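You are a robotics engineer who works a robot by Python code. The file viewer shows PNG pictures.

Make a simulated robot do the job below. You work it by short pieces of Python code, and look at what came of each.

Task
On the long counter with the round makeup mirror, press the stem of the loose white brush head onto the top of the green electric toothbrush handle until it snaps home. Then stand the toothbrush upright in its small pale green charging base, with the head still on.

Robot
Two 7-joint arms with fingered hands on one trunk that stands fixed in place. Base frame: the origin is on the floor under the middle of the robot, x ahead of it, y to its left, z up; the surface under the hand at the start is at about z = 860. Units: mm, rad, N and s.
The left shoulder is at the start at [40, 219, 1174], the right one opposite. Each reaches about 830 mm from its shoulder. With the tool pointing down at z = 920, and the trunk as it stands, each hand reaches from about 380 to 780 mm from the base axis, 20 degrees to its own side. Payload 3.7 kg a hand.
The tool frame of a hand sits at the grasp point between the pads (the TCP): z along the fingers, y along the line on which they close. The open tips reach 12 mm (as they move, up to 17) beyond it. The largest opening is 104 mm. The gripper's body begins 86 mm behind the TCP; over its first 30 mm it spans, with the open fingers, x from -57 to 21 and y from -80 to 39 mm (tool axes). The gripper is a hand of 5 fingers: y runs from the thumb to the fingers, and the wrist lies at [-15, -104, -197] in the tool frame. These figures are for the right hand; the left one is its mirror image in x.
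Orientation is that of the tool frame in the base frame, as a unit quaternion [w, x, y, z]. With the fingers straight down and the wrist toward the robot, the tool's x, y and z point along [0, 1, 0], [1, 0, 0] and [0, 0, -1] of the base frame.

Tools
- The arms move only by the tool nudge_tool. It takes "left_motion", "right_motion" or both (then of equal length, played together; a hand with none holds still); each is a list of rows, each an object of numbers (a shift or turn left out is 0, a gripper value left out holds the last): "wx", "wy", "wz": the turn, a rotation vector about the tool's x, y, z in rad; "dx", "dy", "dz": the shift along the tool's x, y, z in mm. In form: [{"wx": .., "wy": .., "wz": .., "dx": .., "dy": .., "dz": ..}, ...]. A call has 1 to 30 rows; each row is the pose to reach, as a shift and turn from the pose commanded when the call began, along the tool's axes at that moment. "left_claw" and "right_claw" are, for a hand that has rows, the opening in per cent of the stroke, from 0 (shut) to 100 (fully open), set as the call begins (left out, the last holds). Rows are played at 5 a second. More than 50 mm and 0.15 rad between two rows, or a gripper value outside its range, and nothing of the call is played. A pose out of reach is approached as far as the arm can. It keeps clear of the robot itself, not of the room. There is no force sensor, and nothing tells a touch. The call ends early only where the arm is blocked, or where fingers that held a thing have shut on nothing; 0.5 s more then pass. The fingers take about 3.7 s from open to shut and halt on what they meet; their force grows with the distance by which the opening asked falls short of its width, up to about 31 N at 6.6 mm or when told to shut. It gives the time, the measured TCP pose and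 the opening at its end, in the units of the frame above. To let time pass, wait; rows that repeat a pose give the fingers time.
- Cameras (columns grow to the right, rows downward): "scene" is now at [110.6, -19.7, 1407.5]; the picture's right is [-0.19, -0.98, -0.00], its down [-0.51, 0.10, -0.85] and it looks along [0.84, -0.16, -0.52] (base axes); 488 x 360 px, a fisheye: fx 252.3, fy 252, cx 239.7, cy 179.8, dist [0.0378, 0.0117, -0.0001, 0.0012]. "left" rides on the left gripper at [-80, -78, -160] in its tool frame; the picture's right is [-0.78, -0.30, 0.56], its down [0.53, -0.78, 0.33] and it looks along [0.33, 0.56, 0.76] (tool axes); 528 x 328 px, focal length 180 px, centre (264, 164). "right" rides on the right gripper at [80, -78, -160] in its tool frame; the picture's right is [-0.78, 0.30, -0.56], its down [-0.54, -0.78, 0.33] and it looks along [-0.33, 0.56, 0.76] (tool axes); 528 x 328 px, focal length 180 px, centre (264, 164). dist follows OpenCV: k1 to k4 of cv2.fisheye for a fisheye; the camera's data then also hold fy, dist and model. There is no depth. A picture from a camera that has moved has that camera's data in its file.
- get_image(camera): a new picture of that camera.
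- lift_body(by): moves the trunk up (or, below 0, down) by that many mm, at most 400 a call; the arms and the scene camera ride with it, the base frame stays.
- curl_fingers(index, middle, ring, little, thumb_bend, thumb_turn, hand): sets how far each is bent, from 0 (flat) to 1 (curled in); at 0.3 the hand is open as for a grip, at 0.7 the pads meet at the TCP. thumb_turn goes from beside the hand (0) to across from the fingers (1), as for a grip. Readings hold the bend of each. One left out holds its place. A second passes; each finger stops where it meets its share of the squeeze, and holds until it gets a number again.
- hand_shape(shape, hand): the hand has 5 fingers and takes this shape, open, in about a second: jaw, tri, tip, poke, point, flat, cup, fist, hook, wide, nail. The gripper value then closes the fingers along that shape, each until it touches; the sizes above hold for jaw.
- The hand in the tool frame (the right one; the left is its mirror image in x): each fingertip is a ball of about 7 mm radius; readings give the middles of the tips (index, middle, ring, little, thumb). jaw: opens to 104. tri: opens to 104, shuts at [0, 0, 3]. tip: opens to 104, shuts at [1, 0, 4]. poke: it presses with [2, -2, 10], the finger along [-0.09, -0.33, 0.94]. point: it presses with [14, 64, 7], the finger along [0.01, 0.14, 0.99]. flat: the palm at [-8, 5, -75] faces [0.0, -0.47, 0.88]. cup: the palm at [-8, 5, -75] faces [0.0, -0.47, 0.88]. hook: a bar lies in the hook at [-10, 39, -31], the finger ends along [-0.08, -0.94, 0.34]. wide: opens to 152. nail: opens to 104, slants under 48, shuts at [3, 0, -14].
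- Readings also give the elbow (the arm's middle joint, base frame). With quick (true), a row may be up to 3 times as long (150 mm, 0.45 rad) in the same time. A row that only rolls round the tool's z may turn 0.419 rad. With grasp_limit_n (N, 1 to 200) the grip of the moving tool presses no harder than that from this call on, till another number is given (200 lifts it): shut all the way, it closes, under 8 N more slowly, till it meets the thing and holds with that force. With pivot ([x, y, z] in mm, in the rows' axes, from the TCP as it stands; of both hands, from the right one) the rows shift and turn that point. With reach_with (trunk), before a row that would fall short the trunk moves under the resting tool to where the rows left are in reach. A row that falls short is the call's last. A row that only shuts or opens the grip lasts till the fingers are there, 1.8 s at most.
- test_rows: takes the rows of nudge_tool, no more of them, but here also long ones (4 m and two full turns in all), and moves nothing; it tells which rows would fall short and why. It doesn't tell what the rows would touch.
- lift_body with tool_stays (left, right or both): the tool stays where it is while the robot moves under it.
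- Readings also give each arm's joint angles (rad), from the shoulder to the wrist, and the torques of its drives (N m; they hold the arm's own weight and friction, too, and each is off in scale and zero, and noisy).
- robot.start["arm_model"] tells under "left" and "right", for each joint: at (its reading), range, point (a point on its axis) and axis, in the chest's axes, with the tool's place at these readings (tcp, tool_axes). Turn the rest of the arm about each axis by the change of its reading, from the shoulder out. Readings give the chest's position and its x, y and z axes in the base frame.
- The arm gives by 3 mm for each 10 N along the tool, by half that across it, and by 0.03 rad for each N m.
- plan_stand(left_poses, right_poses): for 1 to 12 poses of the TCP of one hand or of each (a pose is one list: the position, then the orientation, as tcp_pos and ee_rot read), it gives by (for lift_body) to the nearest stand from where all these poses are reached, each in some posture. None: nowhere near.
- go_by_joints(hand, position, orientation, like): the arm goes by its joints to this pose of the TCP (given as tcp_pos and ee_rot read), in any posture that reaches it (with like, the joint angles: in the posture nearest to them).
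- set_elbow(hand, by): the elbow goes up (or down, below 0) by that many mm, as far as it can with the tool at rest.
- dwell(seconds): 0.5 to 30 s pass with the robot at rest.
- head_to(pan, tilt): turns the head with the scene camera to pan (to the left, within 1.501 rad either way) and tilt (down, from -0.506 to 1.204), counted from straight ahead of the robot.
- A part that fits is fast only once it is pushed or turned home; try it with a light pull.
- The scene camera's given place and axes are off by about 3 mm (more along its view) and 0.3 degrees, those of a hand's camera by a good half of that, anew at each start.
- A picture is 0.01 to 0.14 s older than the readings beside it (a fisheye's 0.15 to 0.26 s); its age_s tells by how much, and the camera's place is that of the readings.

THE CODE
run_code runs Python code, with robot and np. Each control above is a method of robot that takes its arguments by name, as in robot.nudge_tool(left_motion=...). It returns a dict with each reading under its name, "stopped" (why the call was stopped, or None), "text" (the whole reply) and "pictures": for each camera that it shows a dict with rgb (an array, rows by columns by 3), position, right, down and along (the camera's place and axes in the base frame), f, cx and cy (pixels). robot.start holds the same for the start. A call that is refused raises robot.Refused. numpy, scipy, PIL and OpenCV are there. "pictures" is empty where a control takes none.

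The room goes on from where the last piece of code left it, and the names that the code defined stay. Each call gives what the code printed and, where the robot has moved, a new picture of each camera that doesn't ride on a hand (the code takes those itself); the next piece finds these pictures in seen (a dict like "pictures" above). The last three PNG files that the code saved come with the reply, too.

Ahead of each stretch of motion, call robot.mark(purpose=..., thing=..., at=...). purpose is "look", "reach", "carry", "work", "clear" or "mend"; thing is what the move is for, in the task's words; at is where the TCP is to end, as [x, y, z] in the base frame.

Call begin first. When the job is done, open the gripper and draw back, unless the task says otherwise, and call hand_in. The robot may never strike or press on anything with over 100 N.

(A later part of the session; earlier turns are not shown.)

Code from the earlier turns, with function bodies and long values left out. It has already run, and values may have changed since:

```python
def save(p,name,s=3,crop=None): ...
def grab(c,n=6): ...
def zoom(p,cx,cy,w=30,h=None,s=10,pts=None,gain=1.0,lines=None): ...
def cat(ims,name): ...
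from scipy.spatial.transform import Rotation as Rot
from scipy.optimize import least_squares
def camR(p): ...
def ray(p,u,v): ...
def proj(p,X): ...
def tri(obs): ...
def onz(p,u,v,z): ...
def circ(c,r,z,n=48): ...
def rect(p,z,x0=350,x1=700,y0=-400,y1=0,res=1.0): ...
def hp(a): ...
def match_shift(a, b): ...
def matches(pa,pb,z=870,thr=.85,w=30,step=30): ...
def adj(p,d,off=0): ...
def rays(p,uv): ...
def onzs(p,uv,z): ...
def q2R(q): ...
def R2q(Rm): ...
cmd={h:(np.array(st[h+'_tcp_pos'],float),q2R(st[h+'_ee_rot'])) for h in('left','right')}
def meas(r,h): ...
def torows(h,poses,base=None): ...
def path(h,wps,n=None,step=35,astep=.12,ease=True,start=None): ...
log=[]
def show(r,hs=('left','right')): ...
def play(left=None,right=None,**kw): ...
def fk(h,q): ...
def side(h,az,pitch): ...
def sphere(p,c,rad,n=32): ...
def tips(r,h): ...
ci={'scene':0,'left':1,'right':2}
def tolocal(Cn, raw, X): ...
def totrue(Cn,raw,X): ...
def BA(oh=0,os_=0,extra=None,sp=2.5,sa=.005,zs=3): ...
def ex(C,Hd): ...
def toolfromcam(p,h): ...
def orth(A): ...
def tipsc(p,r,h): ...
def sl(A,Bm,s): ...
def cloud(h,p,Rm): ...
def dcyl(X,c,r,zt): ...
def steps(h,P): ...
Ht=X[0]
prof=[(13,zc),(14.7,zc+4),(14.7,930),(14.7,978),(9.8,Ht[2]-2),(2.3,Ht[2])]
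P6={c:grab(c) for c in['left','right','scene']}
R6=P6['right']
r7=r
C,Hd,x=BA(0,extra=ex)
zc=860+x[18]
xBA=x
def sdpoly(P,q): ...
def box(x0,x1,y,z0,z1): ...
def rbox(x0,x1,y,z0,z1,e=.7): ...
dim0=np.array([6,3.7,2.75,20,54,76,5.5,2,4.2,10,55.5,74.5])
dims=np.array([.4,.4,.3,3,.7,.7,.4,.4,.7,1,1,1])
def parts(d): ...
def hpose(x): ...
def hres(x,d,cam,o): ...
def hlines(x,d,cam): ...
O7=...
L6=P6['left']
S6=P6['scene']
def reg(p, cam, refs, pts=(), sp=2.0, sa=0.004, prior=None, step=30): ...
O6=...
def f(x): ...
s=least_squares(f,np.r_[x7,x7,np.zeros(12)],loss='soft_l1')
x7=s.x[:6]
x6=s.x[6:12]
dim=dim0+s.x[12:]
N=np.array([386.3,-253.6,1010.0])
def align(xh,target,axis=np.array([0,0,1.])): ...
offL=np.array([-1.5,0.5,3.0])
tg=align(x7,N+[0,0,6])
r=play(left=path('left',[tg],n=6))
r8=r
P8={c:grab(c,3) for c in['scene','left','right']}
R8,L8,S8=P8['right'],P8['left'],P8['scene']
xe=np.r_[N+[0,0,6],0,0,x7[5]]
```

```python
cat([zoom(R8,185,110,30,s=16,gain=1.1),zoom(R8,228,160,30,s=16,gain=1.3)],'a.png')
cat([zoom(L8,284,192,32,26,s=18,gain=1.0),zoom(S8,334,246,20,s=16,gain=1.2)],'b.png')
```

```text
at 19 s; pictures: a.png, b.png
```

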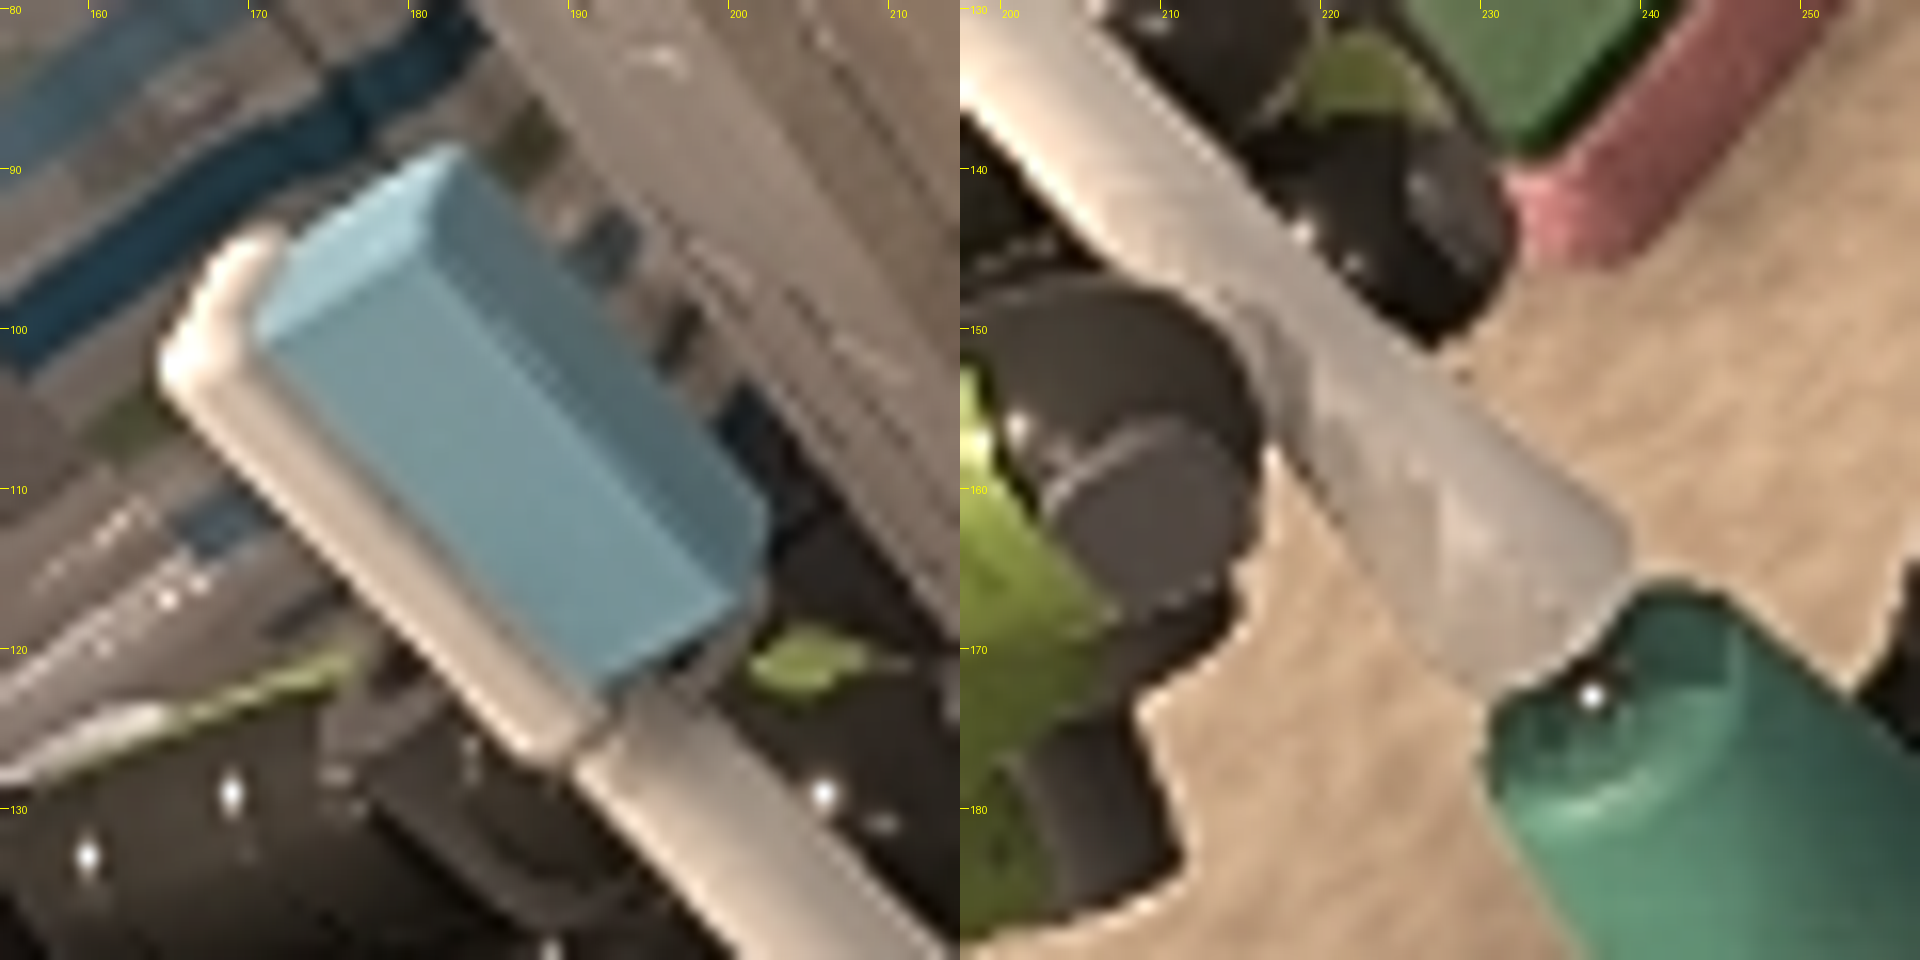

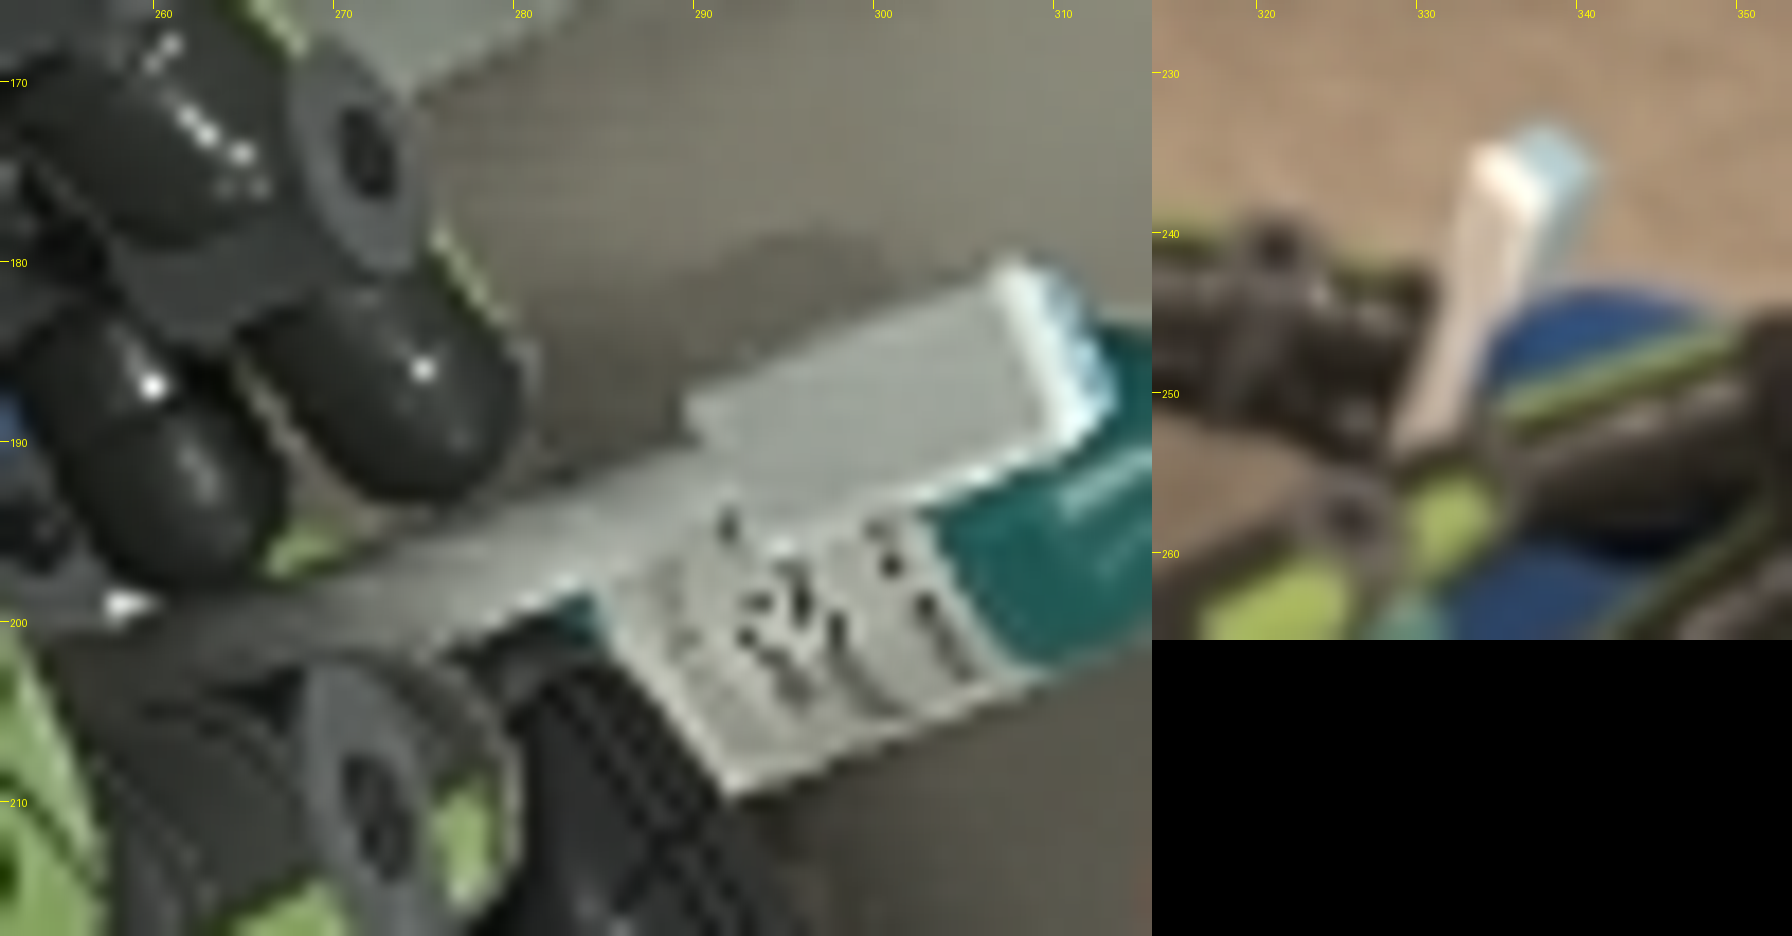

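```python
O8={'R8':dict(A=(170.3,100.7),B=(180.7,95.3),C=(182.8,88.3),D=(191.8,122.8),E=(200.3,117.5),F=(202.7,111.3),stem=[(190.5,128.2),(200.5,139),(199,123.8),(213,137.5),(220,146),(226,151.3),(236.5,160),(204,143.5),(219,159.5),(224,167.5),(229.5,173),(234,171.7),(238,167.8),(239.5,164.5)],block=[(164.2,102.5),(167.7,96),(172,112.3),(183,123),(188.5,127.5)]),
 'L8':dict(stem=[(280,193.4),(288,190.6),(276,201.3),(283,198.1)],block=[(292,186.5),(304,181),(303,193.7),(309,191),(289.6,188),(309.8,183.7)]),
 'S8':dict(tip=(335.7,236.4),btop=(338.3,235.6),axis=[(330.7,251.5),(332,247.5)])}
def fith(O,x0):
    s=least_squares(lambda x:np.concatenate([hres(x,dim,C[n],O[n]) for n in O])/.4,x0,loss='soft_l1');print(round(s.cost,1),s.x,hpose(s.x)[1][:,2]);return s.x
x8=fith(O8,xe);print({n:hres(x8,dim,C[n],O8[n]).round(1) for n in O8})
fith({k:O8[k] for k in('R8','L8')},xe);fith({k:O8[k] for k in('R8','S8')},xe)
print(x8[:3]-N)
```

```text
21.5 [ 388.054 -252.599 1017.052   -0.005   -0.047   -1.303] [-0.047  0.005  0.999]
{'R8': array([ 0.1, -0.2,  0.4,  0.5, -0.6, -0.4, -0.1,  0.2, -0.9,  0.1,  0.1,
       -0. , -0.1,  0.1, -0.3, -0.3,  0.7,  0.4,  0.6, -0.1,  0.1, -0.1,
       -0.6,  0.5,  1.3, -0.8, -0.1,  0.4,  0.1, -0.4,  0.8]), 'L8': array([-0.6, -0.5, -0.5, -0.6, -0.4,  0.3,  0.4, -0.1, -0.5,  0.3]), 'S8': array([0.7, 0.3, 0.2, 0.5, 0.3, 0.5])}
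18.1 [ 387.993 -252.665 1017.105   -0.003   -0.048   -1.31 ] [-0.048  0.003  0.999]
15.2 [ 388.224 -252.419 1016.792   -0.012   -0.04    -1.305] [-0.04   0.012  0.999]
[1.754 1.001 7.052]
at 19 s; pictures: none, as the robot has not moved
```

```python
offL=np.array([-1.0,1.2,3.0])
tg=align(x8,N+[0.1,0.1,0]);print(tg[0])
robot.mark(purpose='work',thing='loose white brush head',at=(tg[0]-[0,0,3]).tolist())
pc,Rc=cmd['left']
mid=(pc+tg[0])/2;mid[2]=tg[0][2]+5
rows=[(mid,sl(Rc,tg[1],.55))]+[(tg[0]+[0,0,dz],tg[1]) for dz in(3,1.5,0,-1.5,-3.0)]
r=play(left=rows);r9=r
def force(r,r0,h):
    p,Rm,pts,ax=fk(h,r[h+'_joint angles']);J=np.cross(ax,p-pts)/1000
    dt=np.array(r[h+'_joint torques'])-r0[h+'_joint torques'];w=1/np.array([.6,.6,.4,.4,.1,.1,.05])
    return -np.linalg.lstsq(J*w[:,None],dt*w,rcond=None)[0]
print('F left',force(r9,r8,'left'),'F right',force(r9,r8,'right'));show(r,['right'])
def look(tag,xe,name='a.png',ov=True):
    P={c:grab(c,3) for c in['scene','left','right']}
    C['R'+tag]=reg(P['right'],'right',['R7','R5']);C['L'+tag]=reg(P['left'],'left',['L7','L5']);C['S'+tag]=reg(P['scene'],'scene',['S7'],sp=.7,sa=.001)
    cat([zoom(P['right'],215,150,60,s=8,gain=1.2,lines=hlines(xe,dim,C['R'+tag]) if ov else None),zoom(P['left'],280,194,36,30,s=12,lines=hlines(xe,dim,C['L'+tag]) if ov else None)],name)
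    return P
xe=np.r_[N,0,0,x8[5]]
P9=look('9',xe)
cat([zoom(P9['right'],232,165,24,s=18,gain=1.3),zoom(P9['scene'],328,265,45,s=9,lines=hlines(xe,dim,C['S9']))],'b.png')
```

```text
[ 388.112 -250.02  1035.207]
t 20.8 stopped None
left tcp [ 386.9 -250.3 1037.6] err [-1.2 -0.3  5.4] [-0.004 -0.006 -0.001] gap 4.9 
  bend [0.69, 0.67, 1.0, 1.0, 0.67, 1.0] tips [[-9.9, 9.6, 4.4], [6.8, 10.5, 3.8], [25.1, -3.5, -64.6], [37.1, -4.7, -71.2], [-0.2, -11.9, 3.6]] 
  q [0.541, -0.007, -1.089, 1.916, -0.049, -0.761, 2.213] tau [6.87, -4.39, 1.55, 2.87, -0.11, 0.25, -0.17] elbow [212.9, 201.5, 909.4]
F left [-2.645  5.663  5.006] F right [ 0.571  0.    -1.058]
t 20.8 stopped None
right tcp [ 386.5 -258.1  969.1] err [0.9 0.5 0.9] [-0.001 -0.009  0.   ] gap 20.8 
  bend [0.62, 0.62, 1.0, 1.0, 0.62, 1.0] tips [[9.6, 18.1, 3.4], [-8.9, 17.7, 3.8], [-24.9, -5.0, -66.3], [-36.2, -5.3, -70.6], [0.4, -17.7, 4.0]] 
  q [2.098, 1.801, -2.482, 2.173, -0.848, 0.276, -3.019] tau [4.76, -5.05, 4.84, 2.8, 0.2, -0.49, -0.14] elbow [-4.6, -527.9, 1128.0]
reg right 79 [ 0.204  0.634  1.662 -0.004 -0.001 -0.   ] 6.7
reg left 30 [ 1.262 -0.186  0.     0.003 -0.     0.003] 1.8
reg scene 94 [ 0.078 -0.032  0.203 -0.    -0.     0.   ] 3.0
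at 21 s; pictures: scene, a.png, b.png
```

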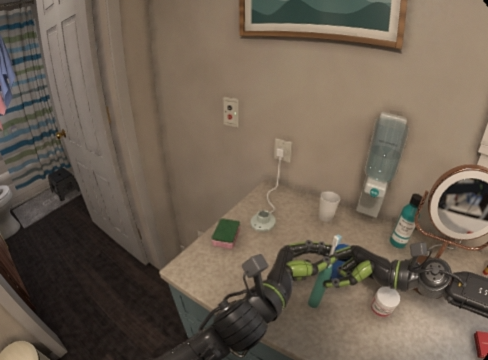

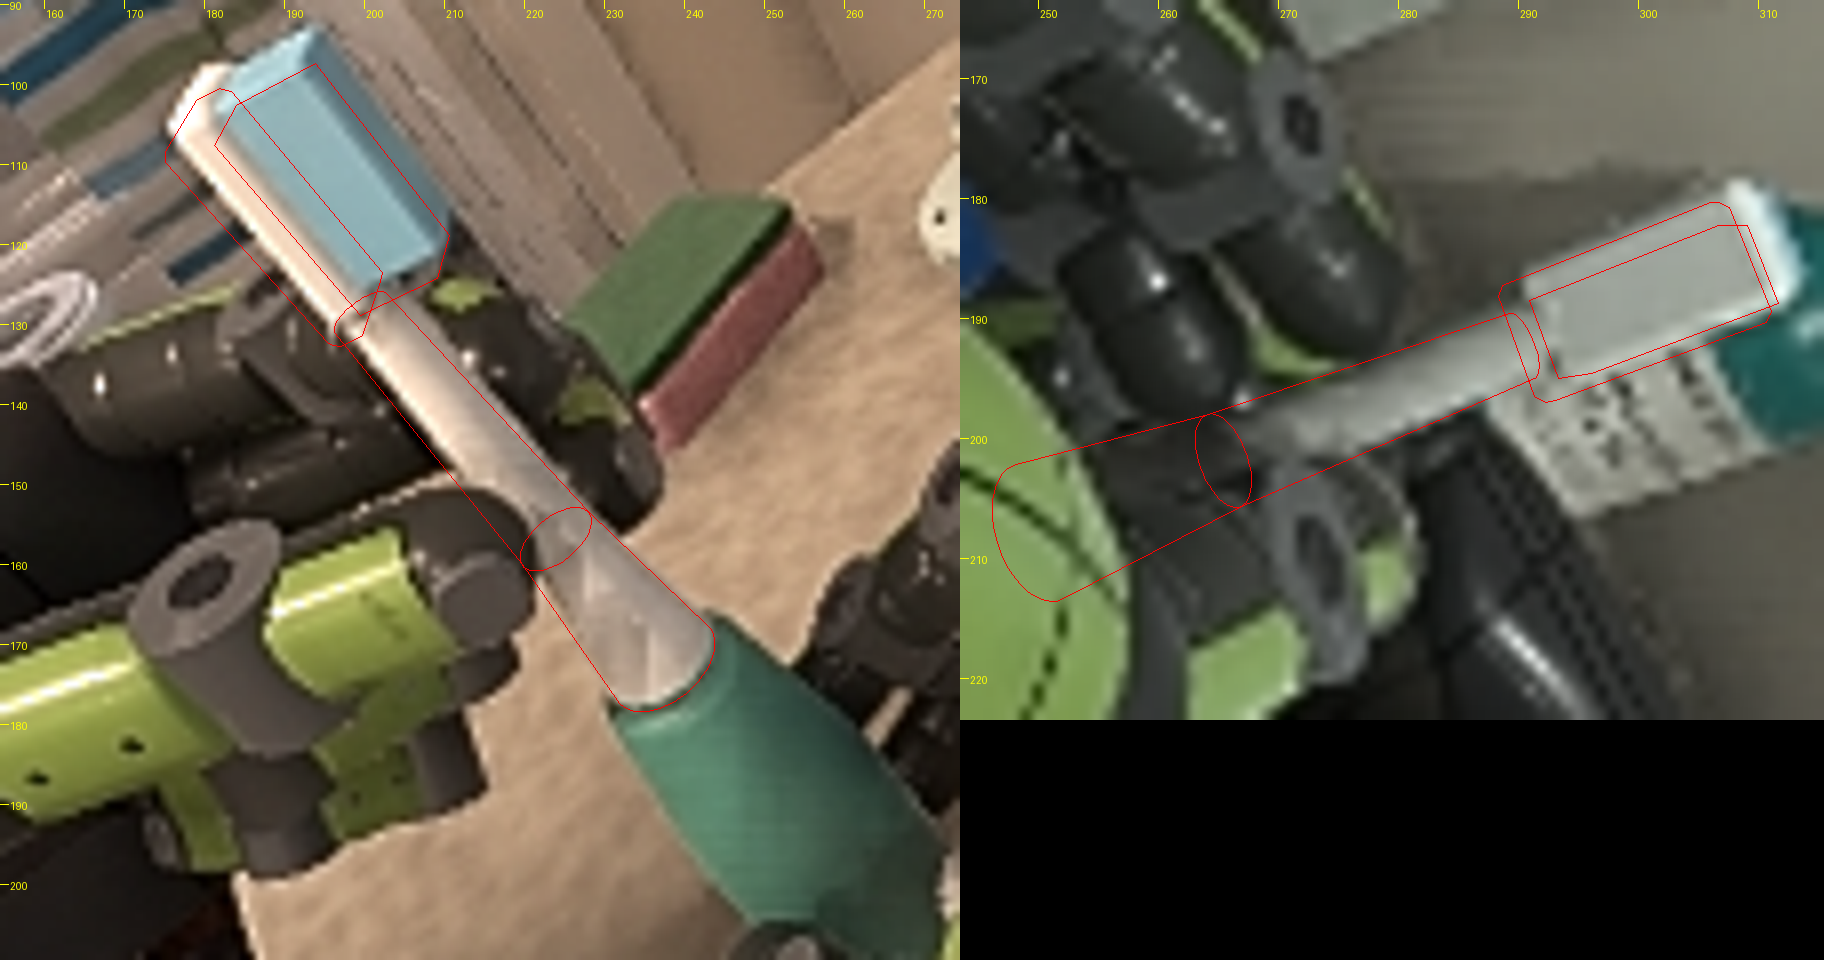

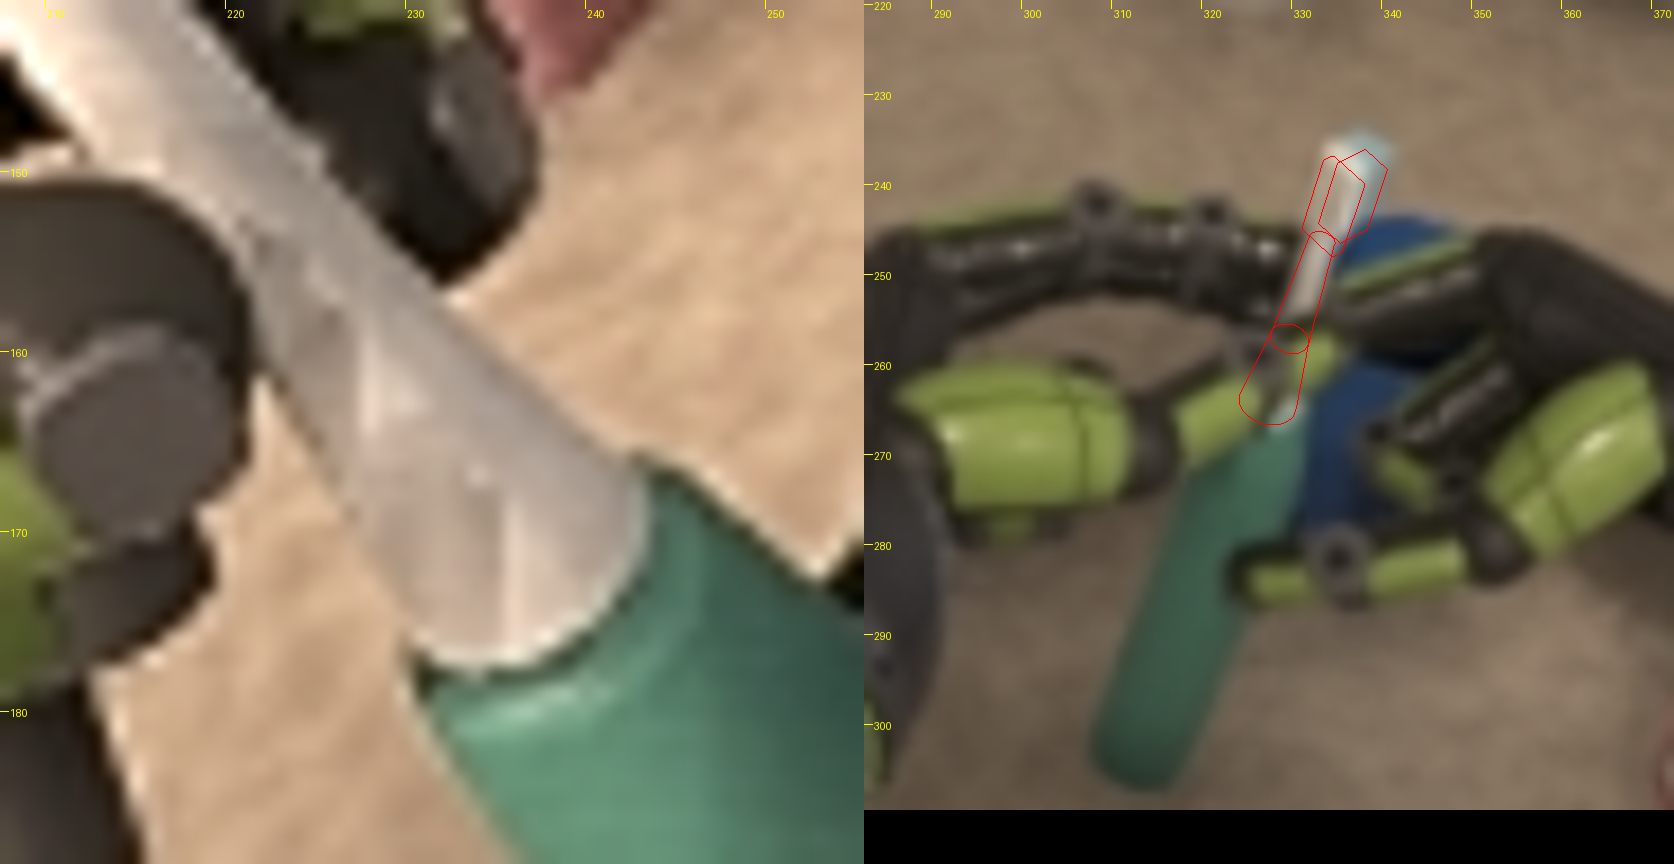

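```python
pc,Rc=cmd['left']
robot.mark(purpose='work',thing='loose white brush head',at=(pc-[0,0,5]).tolist())
r=play(left=[(pc+np.array([-.3,0,-5])*s,Rc) for s in(.3,.6,.85,1)]);r10=r
print('F left',force(r10,r8,'left'),'F right',force(r10,r8,'right'));show(r,['right'])
P10=look('10',xe)
cat([zoom(P9['right'],232,165,24,s=16,gain=1.3),zoom(P10['right'],232,165,24,s=16,gain=1.3)],'b.png')
```

```text
t 21.7 stopped None
left tcp [ 386.6 -249.  1037.4] err [-1.2  1.  10.2] [-0.01  -0.012 -0.   ] gap 5.2 
  bend [0.68, 0.67, 1.0, 1.0, 0.68, 1.0] tips [[-9.9, 9.6, 4.4], [6.8, 10.5, 3.8], [25.1, -3.5, -64.6], [37.1, -4.7, -71.2], [-1.8, -12.6, 2.6]] 
  q [0.532, -0.005, -1.089, 1.911, -0.058, -0.742, 2.213] tau [5.21, -1.92, -0.32, 0.82, 0.32, -0.97, -0.34] elbow [210.3, 201.7, 904.7]
F left [-1.088  4.22  11.229] F right [ 1.526  0.515 -2.292]
t 21.7 stopped None
right tcp [ 386.2 -258.   969.2] err [0.6 0.6 1. ] [-0.001 -0.009  0.   ] gap 20.8 
  bend [0.62, 0.62, 1.0, 1.0, 0.62, 1.0] tips [[9.6, 18.1, 3.4], [-8.9, 17.7, 3.8], [-24.9, -5.0, -66.3], [-36.2, -5.3, -70.6], [0.4, -17.7, 4.0]] 
  q [2.1, 1.801, -2.484, 2.171, -0.846, 0.276, -3.021] tau [4.74, -5.08, 5.24, 2.99, 0.28, -0.46, -0.11] elbow [-4.6, -527.9, 1128.0]
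reg right 81 [-0.392 -0.558  0.772 -0.005 -0.     0.001] 6.2
reg left 30 [ 2.134  0.185 -0.993  0.002  0.     0.001] 3.5
reg scene 94 [ 0.023 -0.073  0.025 -0.    -0.     0.   ] 3.6
at 22 s; pictures: scene, a.png, b.png
```

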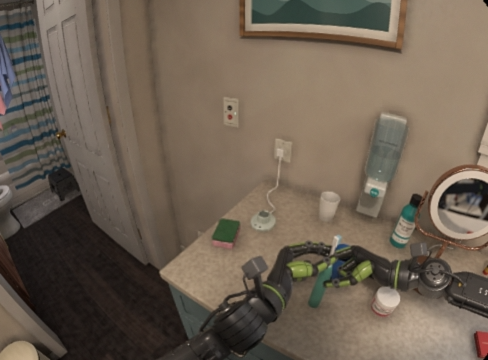

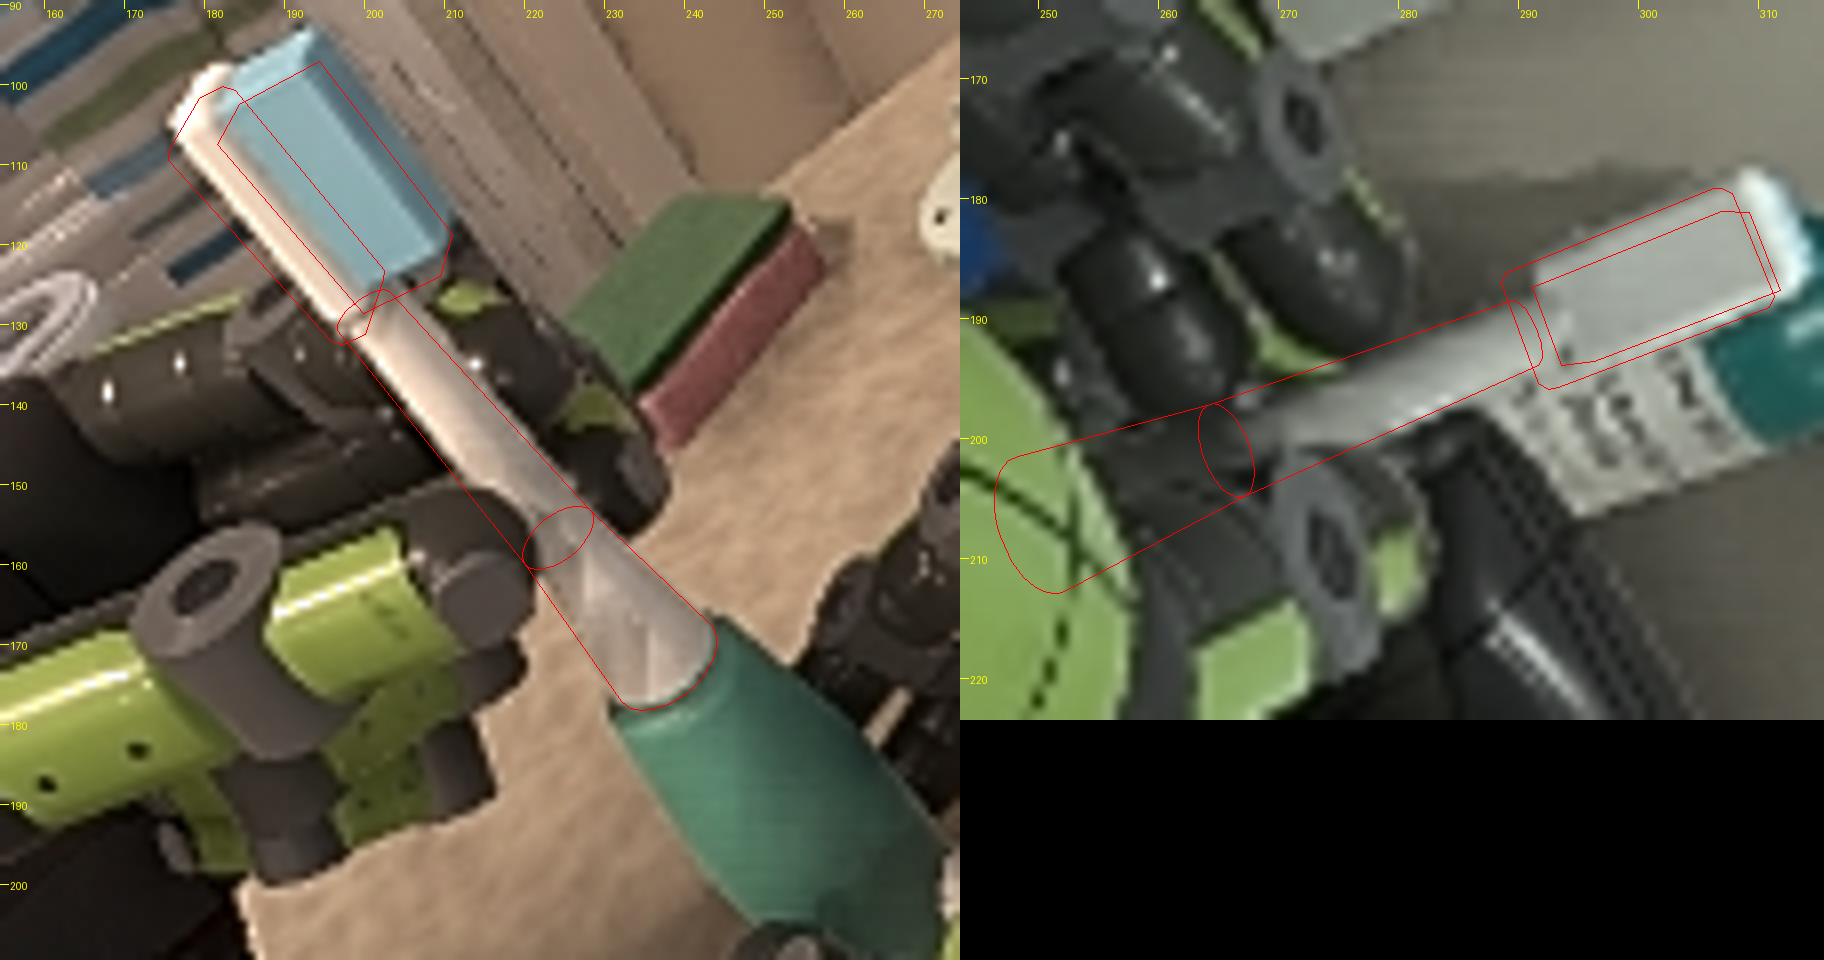

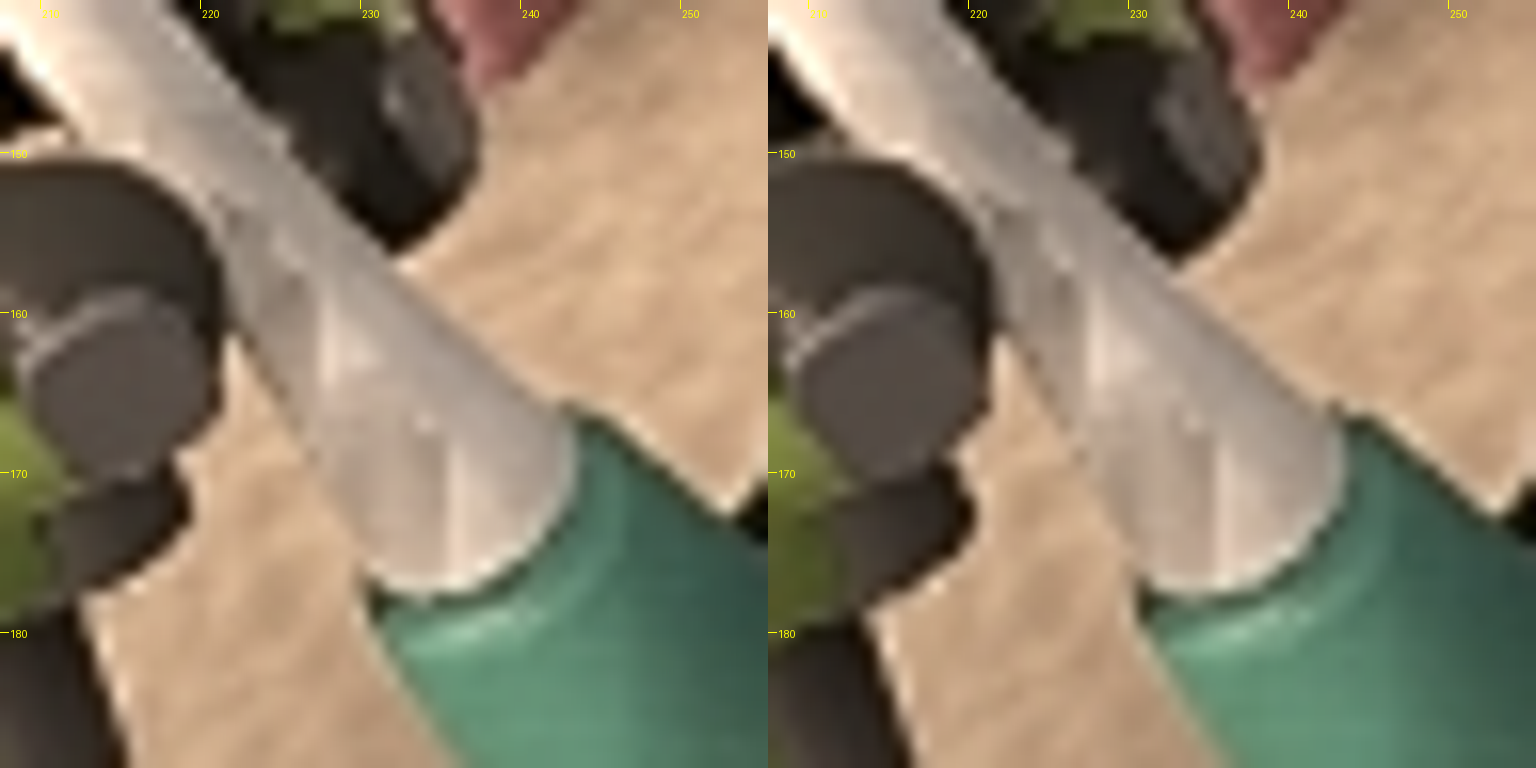

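```python
pc,Rc=cmd['left']
robot.mark(purpose='work',thing='loose white brush head',at=[386.6,-249,1035])
r=play(left=[(pc+np.array([0,-.5,-7.5])*s,Rc) for s in(.25,.5,.75,1)]);r11=r
print('F left',force(r11,r8,'left'),'F right',force(r11,r8,'right'));show(r,['right'])
P11=look('11',xe)
cat([zoom(P10['right'],232,165,24,s=16,gain=1.3),zoom(P11['right'],232,165,24,s=16,gain=1.3)],'b.png')
```

```text
t 23.0 stopped None
left tcp [ 386.8 -248.2 1034.5] err [-1.   2.3 14.8] [-0.023 -0.019 -0.004] gap 6.1 
  bend [0.68, 0.66, 1.0, 1.0, 0.68, 1.0] tips [[-7.6, 9.5, 3.8], [8.8, 12.0, 4.4], [25.1, -3.5, -64.6], [37.1, -4.7, -71.2], [-3.2, -11.5, 3.1]] 
  q [0.52, -0.003, -1.087, 1.902, -0.07, -0.714, 2.211] tau [2.33, 2.02, -2.02, -3.46, 0.85, -3.15, -0.71] elbow [208.0, 201.0, 904.6]
F left [-1.365  3.892 21.707] F right [ 1.067 -0.998 -2.465]
t 23.0 stopped None
right tcp [ 384.8 -257.6  969.8] err [-0.8  1.   1.6] [-0.001 -0.009  0.   ] gap 20.8 
  bend [0.62, 0.62, 1.0, 1.0, 0.62, 1.0] tips [[9.6, 18.1, 3.4], [-8.9, 17.7, 3.8], [-24.9, -5.0, -66.3], [-36.2, -5.3, -70.6], [0.4, -17.7, 4.0]] 
  q [2.101, 1.801, -2.485, 2.171, -0.845, 0.276, -3.023] tau [5.09, -6.02, 5.43, 3.27, 0.33, -0.35, -0.07] elbow [-4.6, -527.9, 1128.0]
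reg right 80 [-0.279 -0.532  0.693 -0.005 -0.     0.001] 6.3
reg left 29 [ 1.556 -1.516  0.093  0.001  0.001  0.001] 2.7
reg scene 94 [ 0.105 -0.133  0.056 -0.     0.     0.   ] 4.3
at 23 s; pictures: scene, a.png, b.png
```

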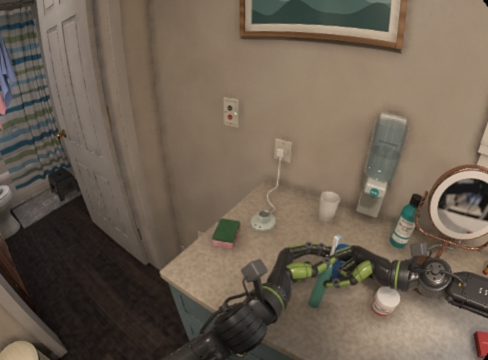

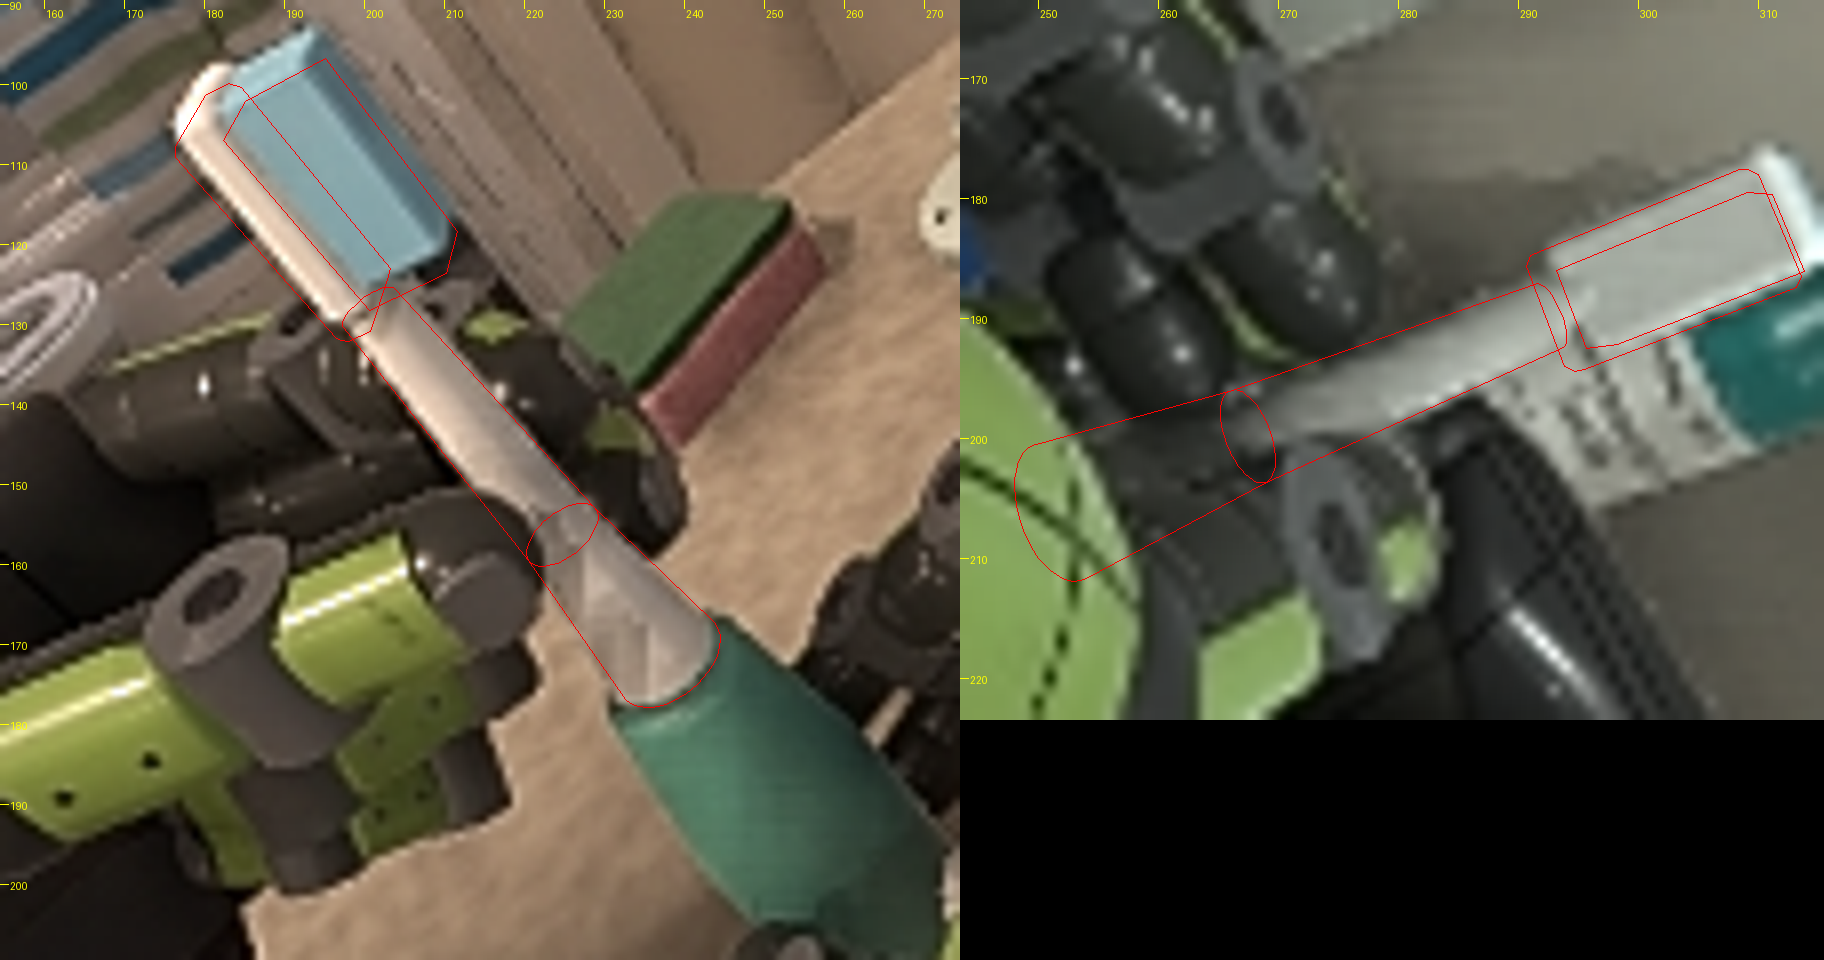

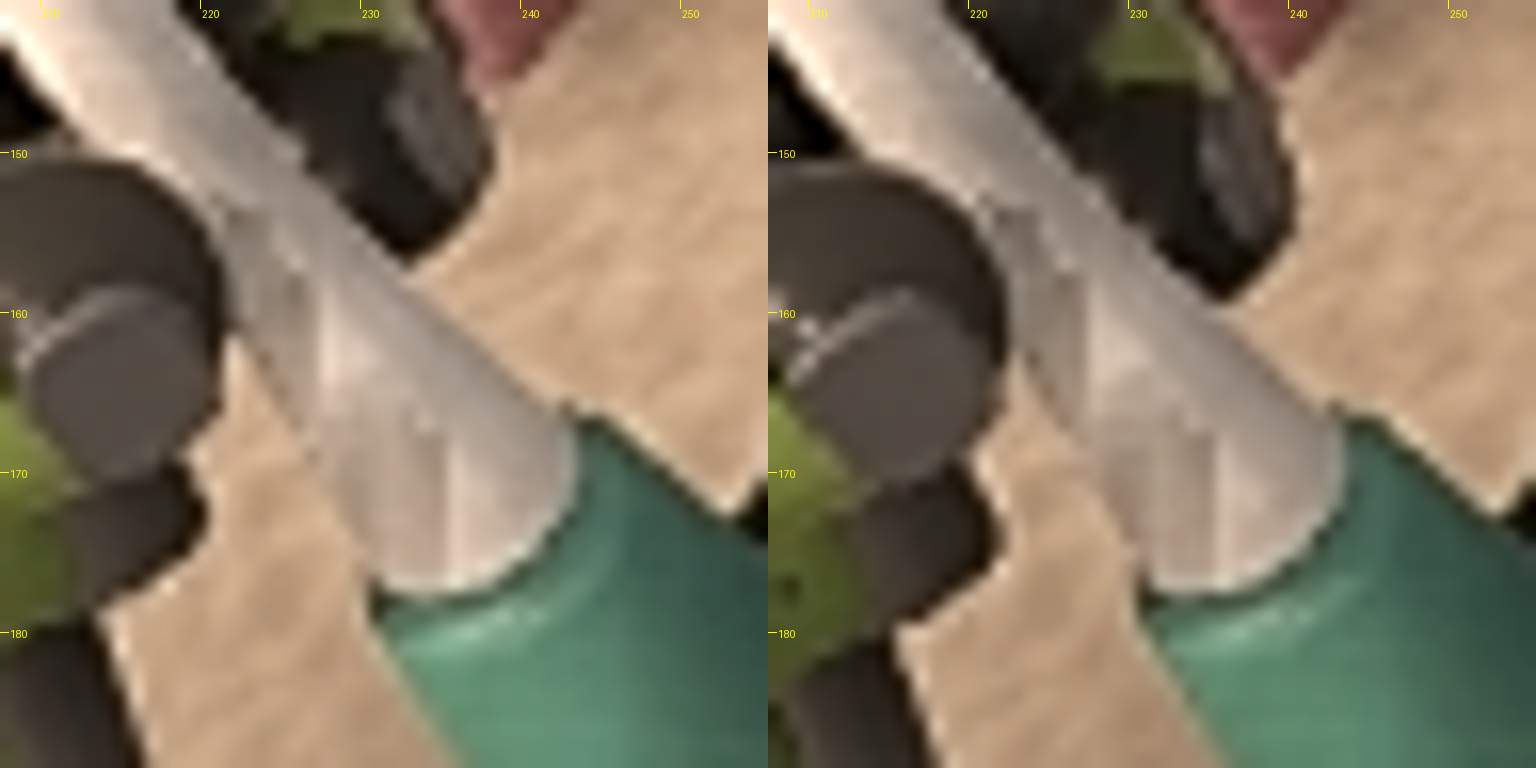

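```python
pc,Rc=cmd['left'];print(pc)
pe=np.array([388.0,-250.0,1037.9])
robot.mark(purpose='work',thing='white brush head',at=[386.7,-249,1037])
r=play(left=[(pc+(pe-pc)*s,Rc) for s in(.25,.55,.78,.9,1)]);r12=r
print('F left',force(r12,r8,'left'),'F right',force(r12,r8,'right'));show(r,['right'])
P12=look('12',xe)
cat([zoom(P11['right'],232,165,24,s=16,gain=1.3),zoom(P12['right'],232,165,24,s=16,gain=1.3)],'b.png')
```

```text
[ 387.812 -250.52  1019.707]
t 24.4 stopped None
left tcp [ 388.7 -249.4 1039.6] err [0.7 0.6 1.7] [ 0.    -0.002  0.003] gap 6.8 
  bend [0.68, 0.66, 1.0, 1.0, 0.68, 1.0] tips [[-6.3, 10.1, 4.0], [8.8, 12.0, 4.4], [25.1, -3.5, -64.6], [37.1, -4.7, -71.2], [0.5, -10.8, 3.0]] 
  q [0.539, -0.012, -1.082, 1.916, -0.037, -0.771, 2.197] tau [10.8, -7.68, 4.06, 6.85, -0.49, 1.91, 0.11] elbow [210.8, 198.7, 905.7]
F left [-2.362  4.438 -3.891] F right [-0.102  0.978  0.537]
t 24.4 stopped None
right tcp [ 385.7 -257.6  970.7] err [0.1 1.  2.5] [ 0.    -0.005  0.003] gap 20.9 
  bend [0.62, 0.62, 1.0, 1.0, 0.62, 1.0] tips [[9.6, 18.1, 3.4], [-8.9, 17.0, 3.7], [-24.9, -5.0, -66.3], [-36.2, -5.3, -70.6], [0.7, -18.2, 3.1]] 
  q [2.096, 1.799, -2.48, 2.175, -0.85, 0.274, -3.014] tau [3.61, -5.35, 4.9, 1.9, 0.01, -0.58, -0.18] elbow [-2.1, -530.4, 1128.7]
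reg right 69 [-0.091  1.766  0.964 -0.003 -0.002  0.001] 4.8
reg left 30 [ 1.33   0.287 -0.953  0.001  0.001  0.002] 2.2
reg scene 92 [ 0.054  0.057 -0.045 -0.    -0.     0.   ] 3.6
at 24 s; pictures: scene, a.png, b.png
```

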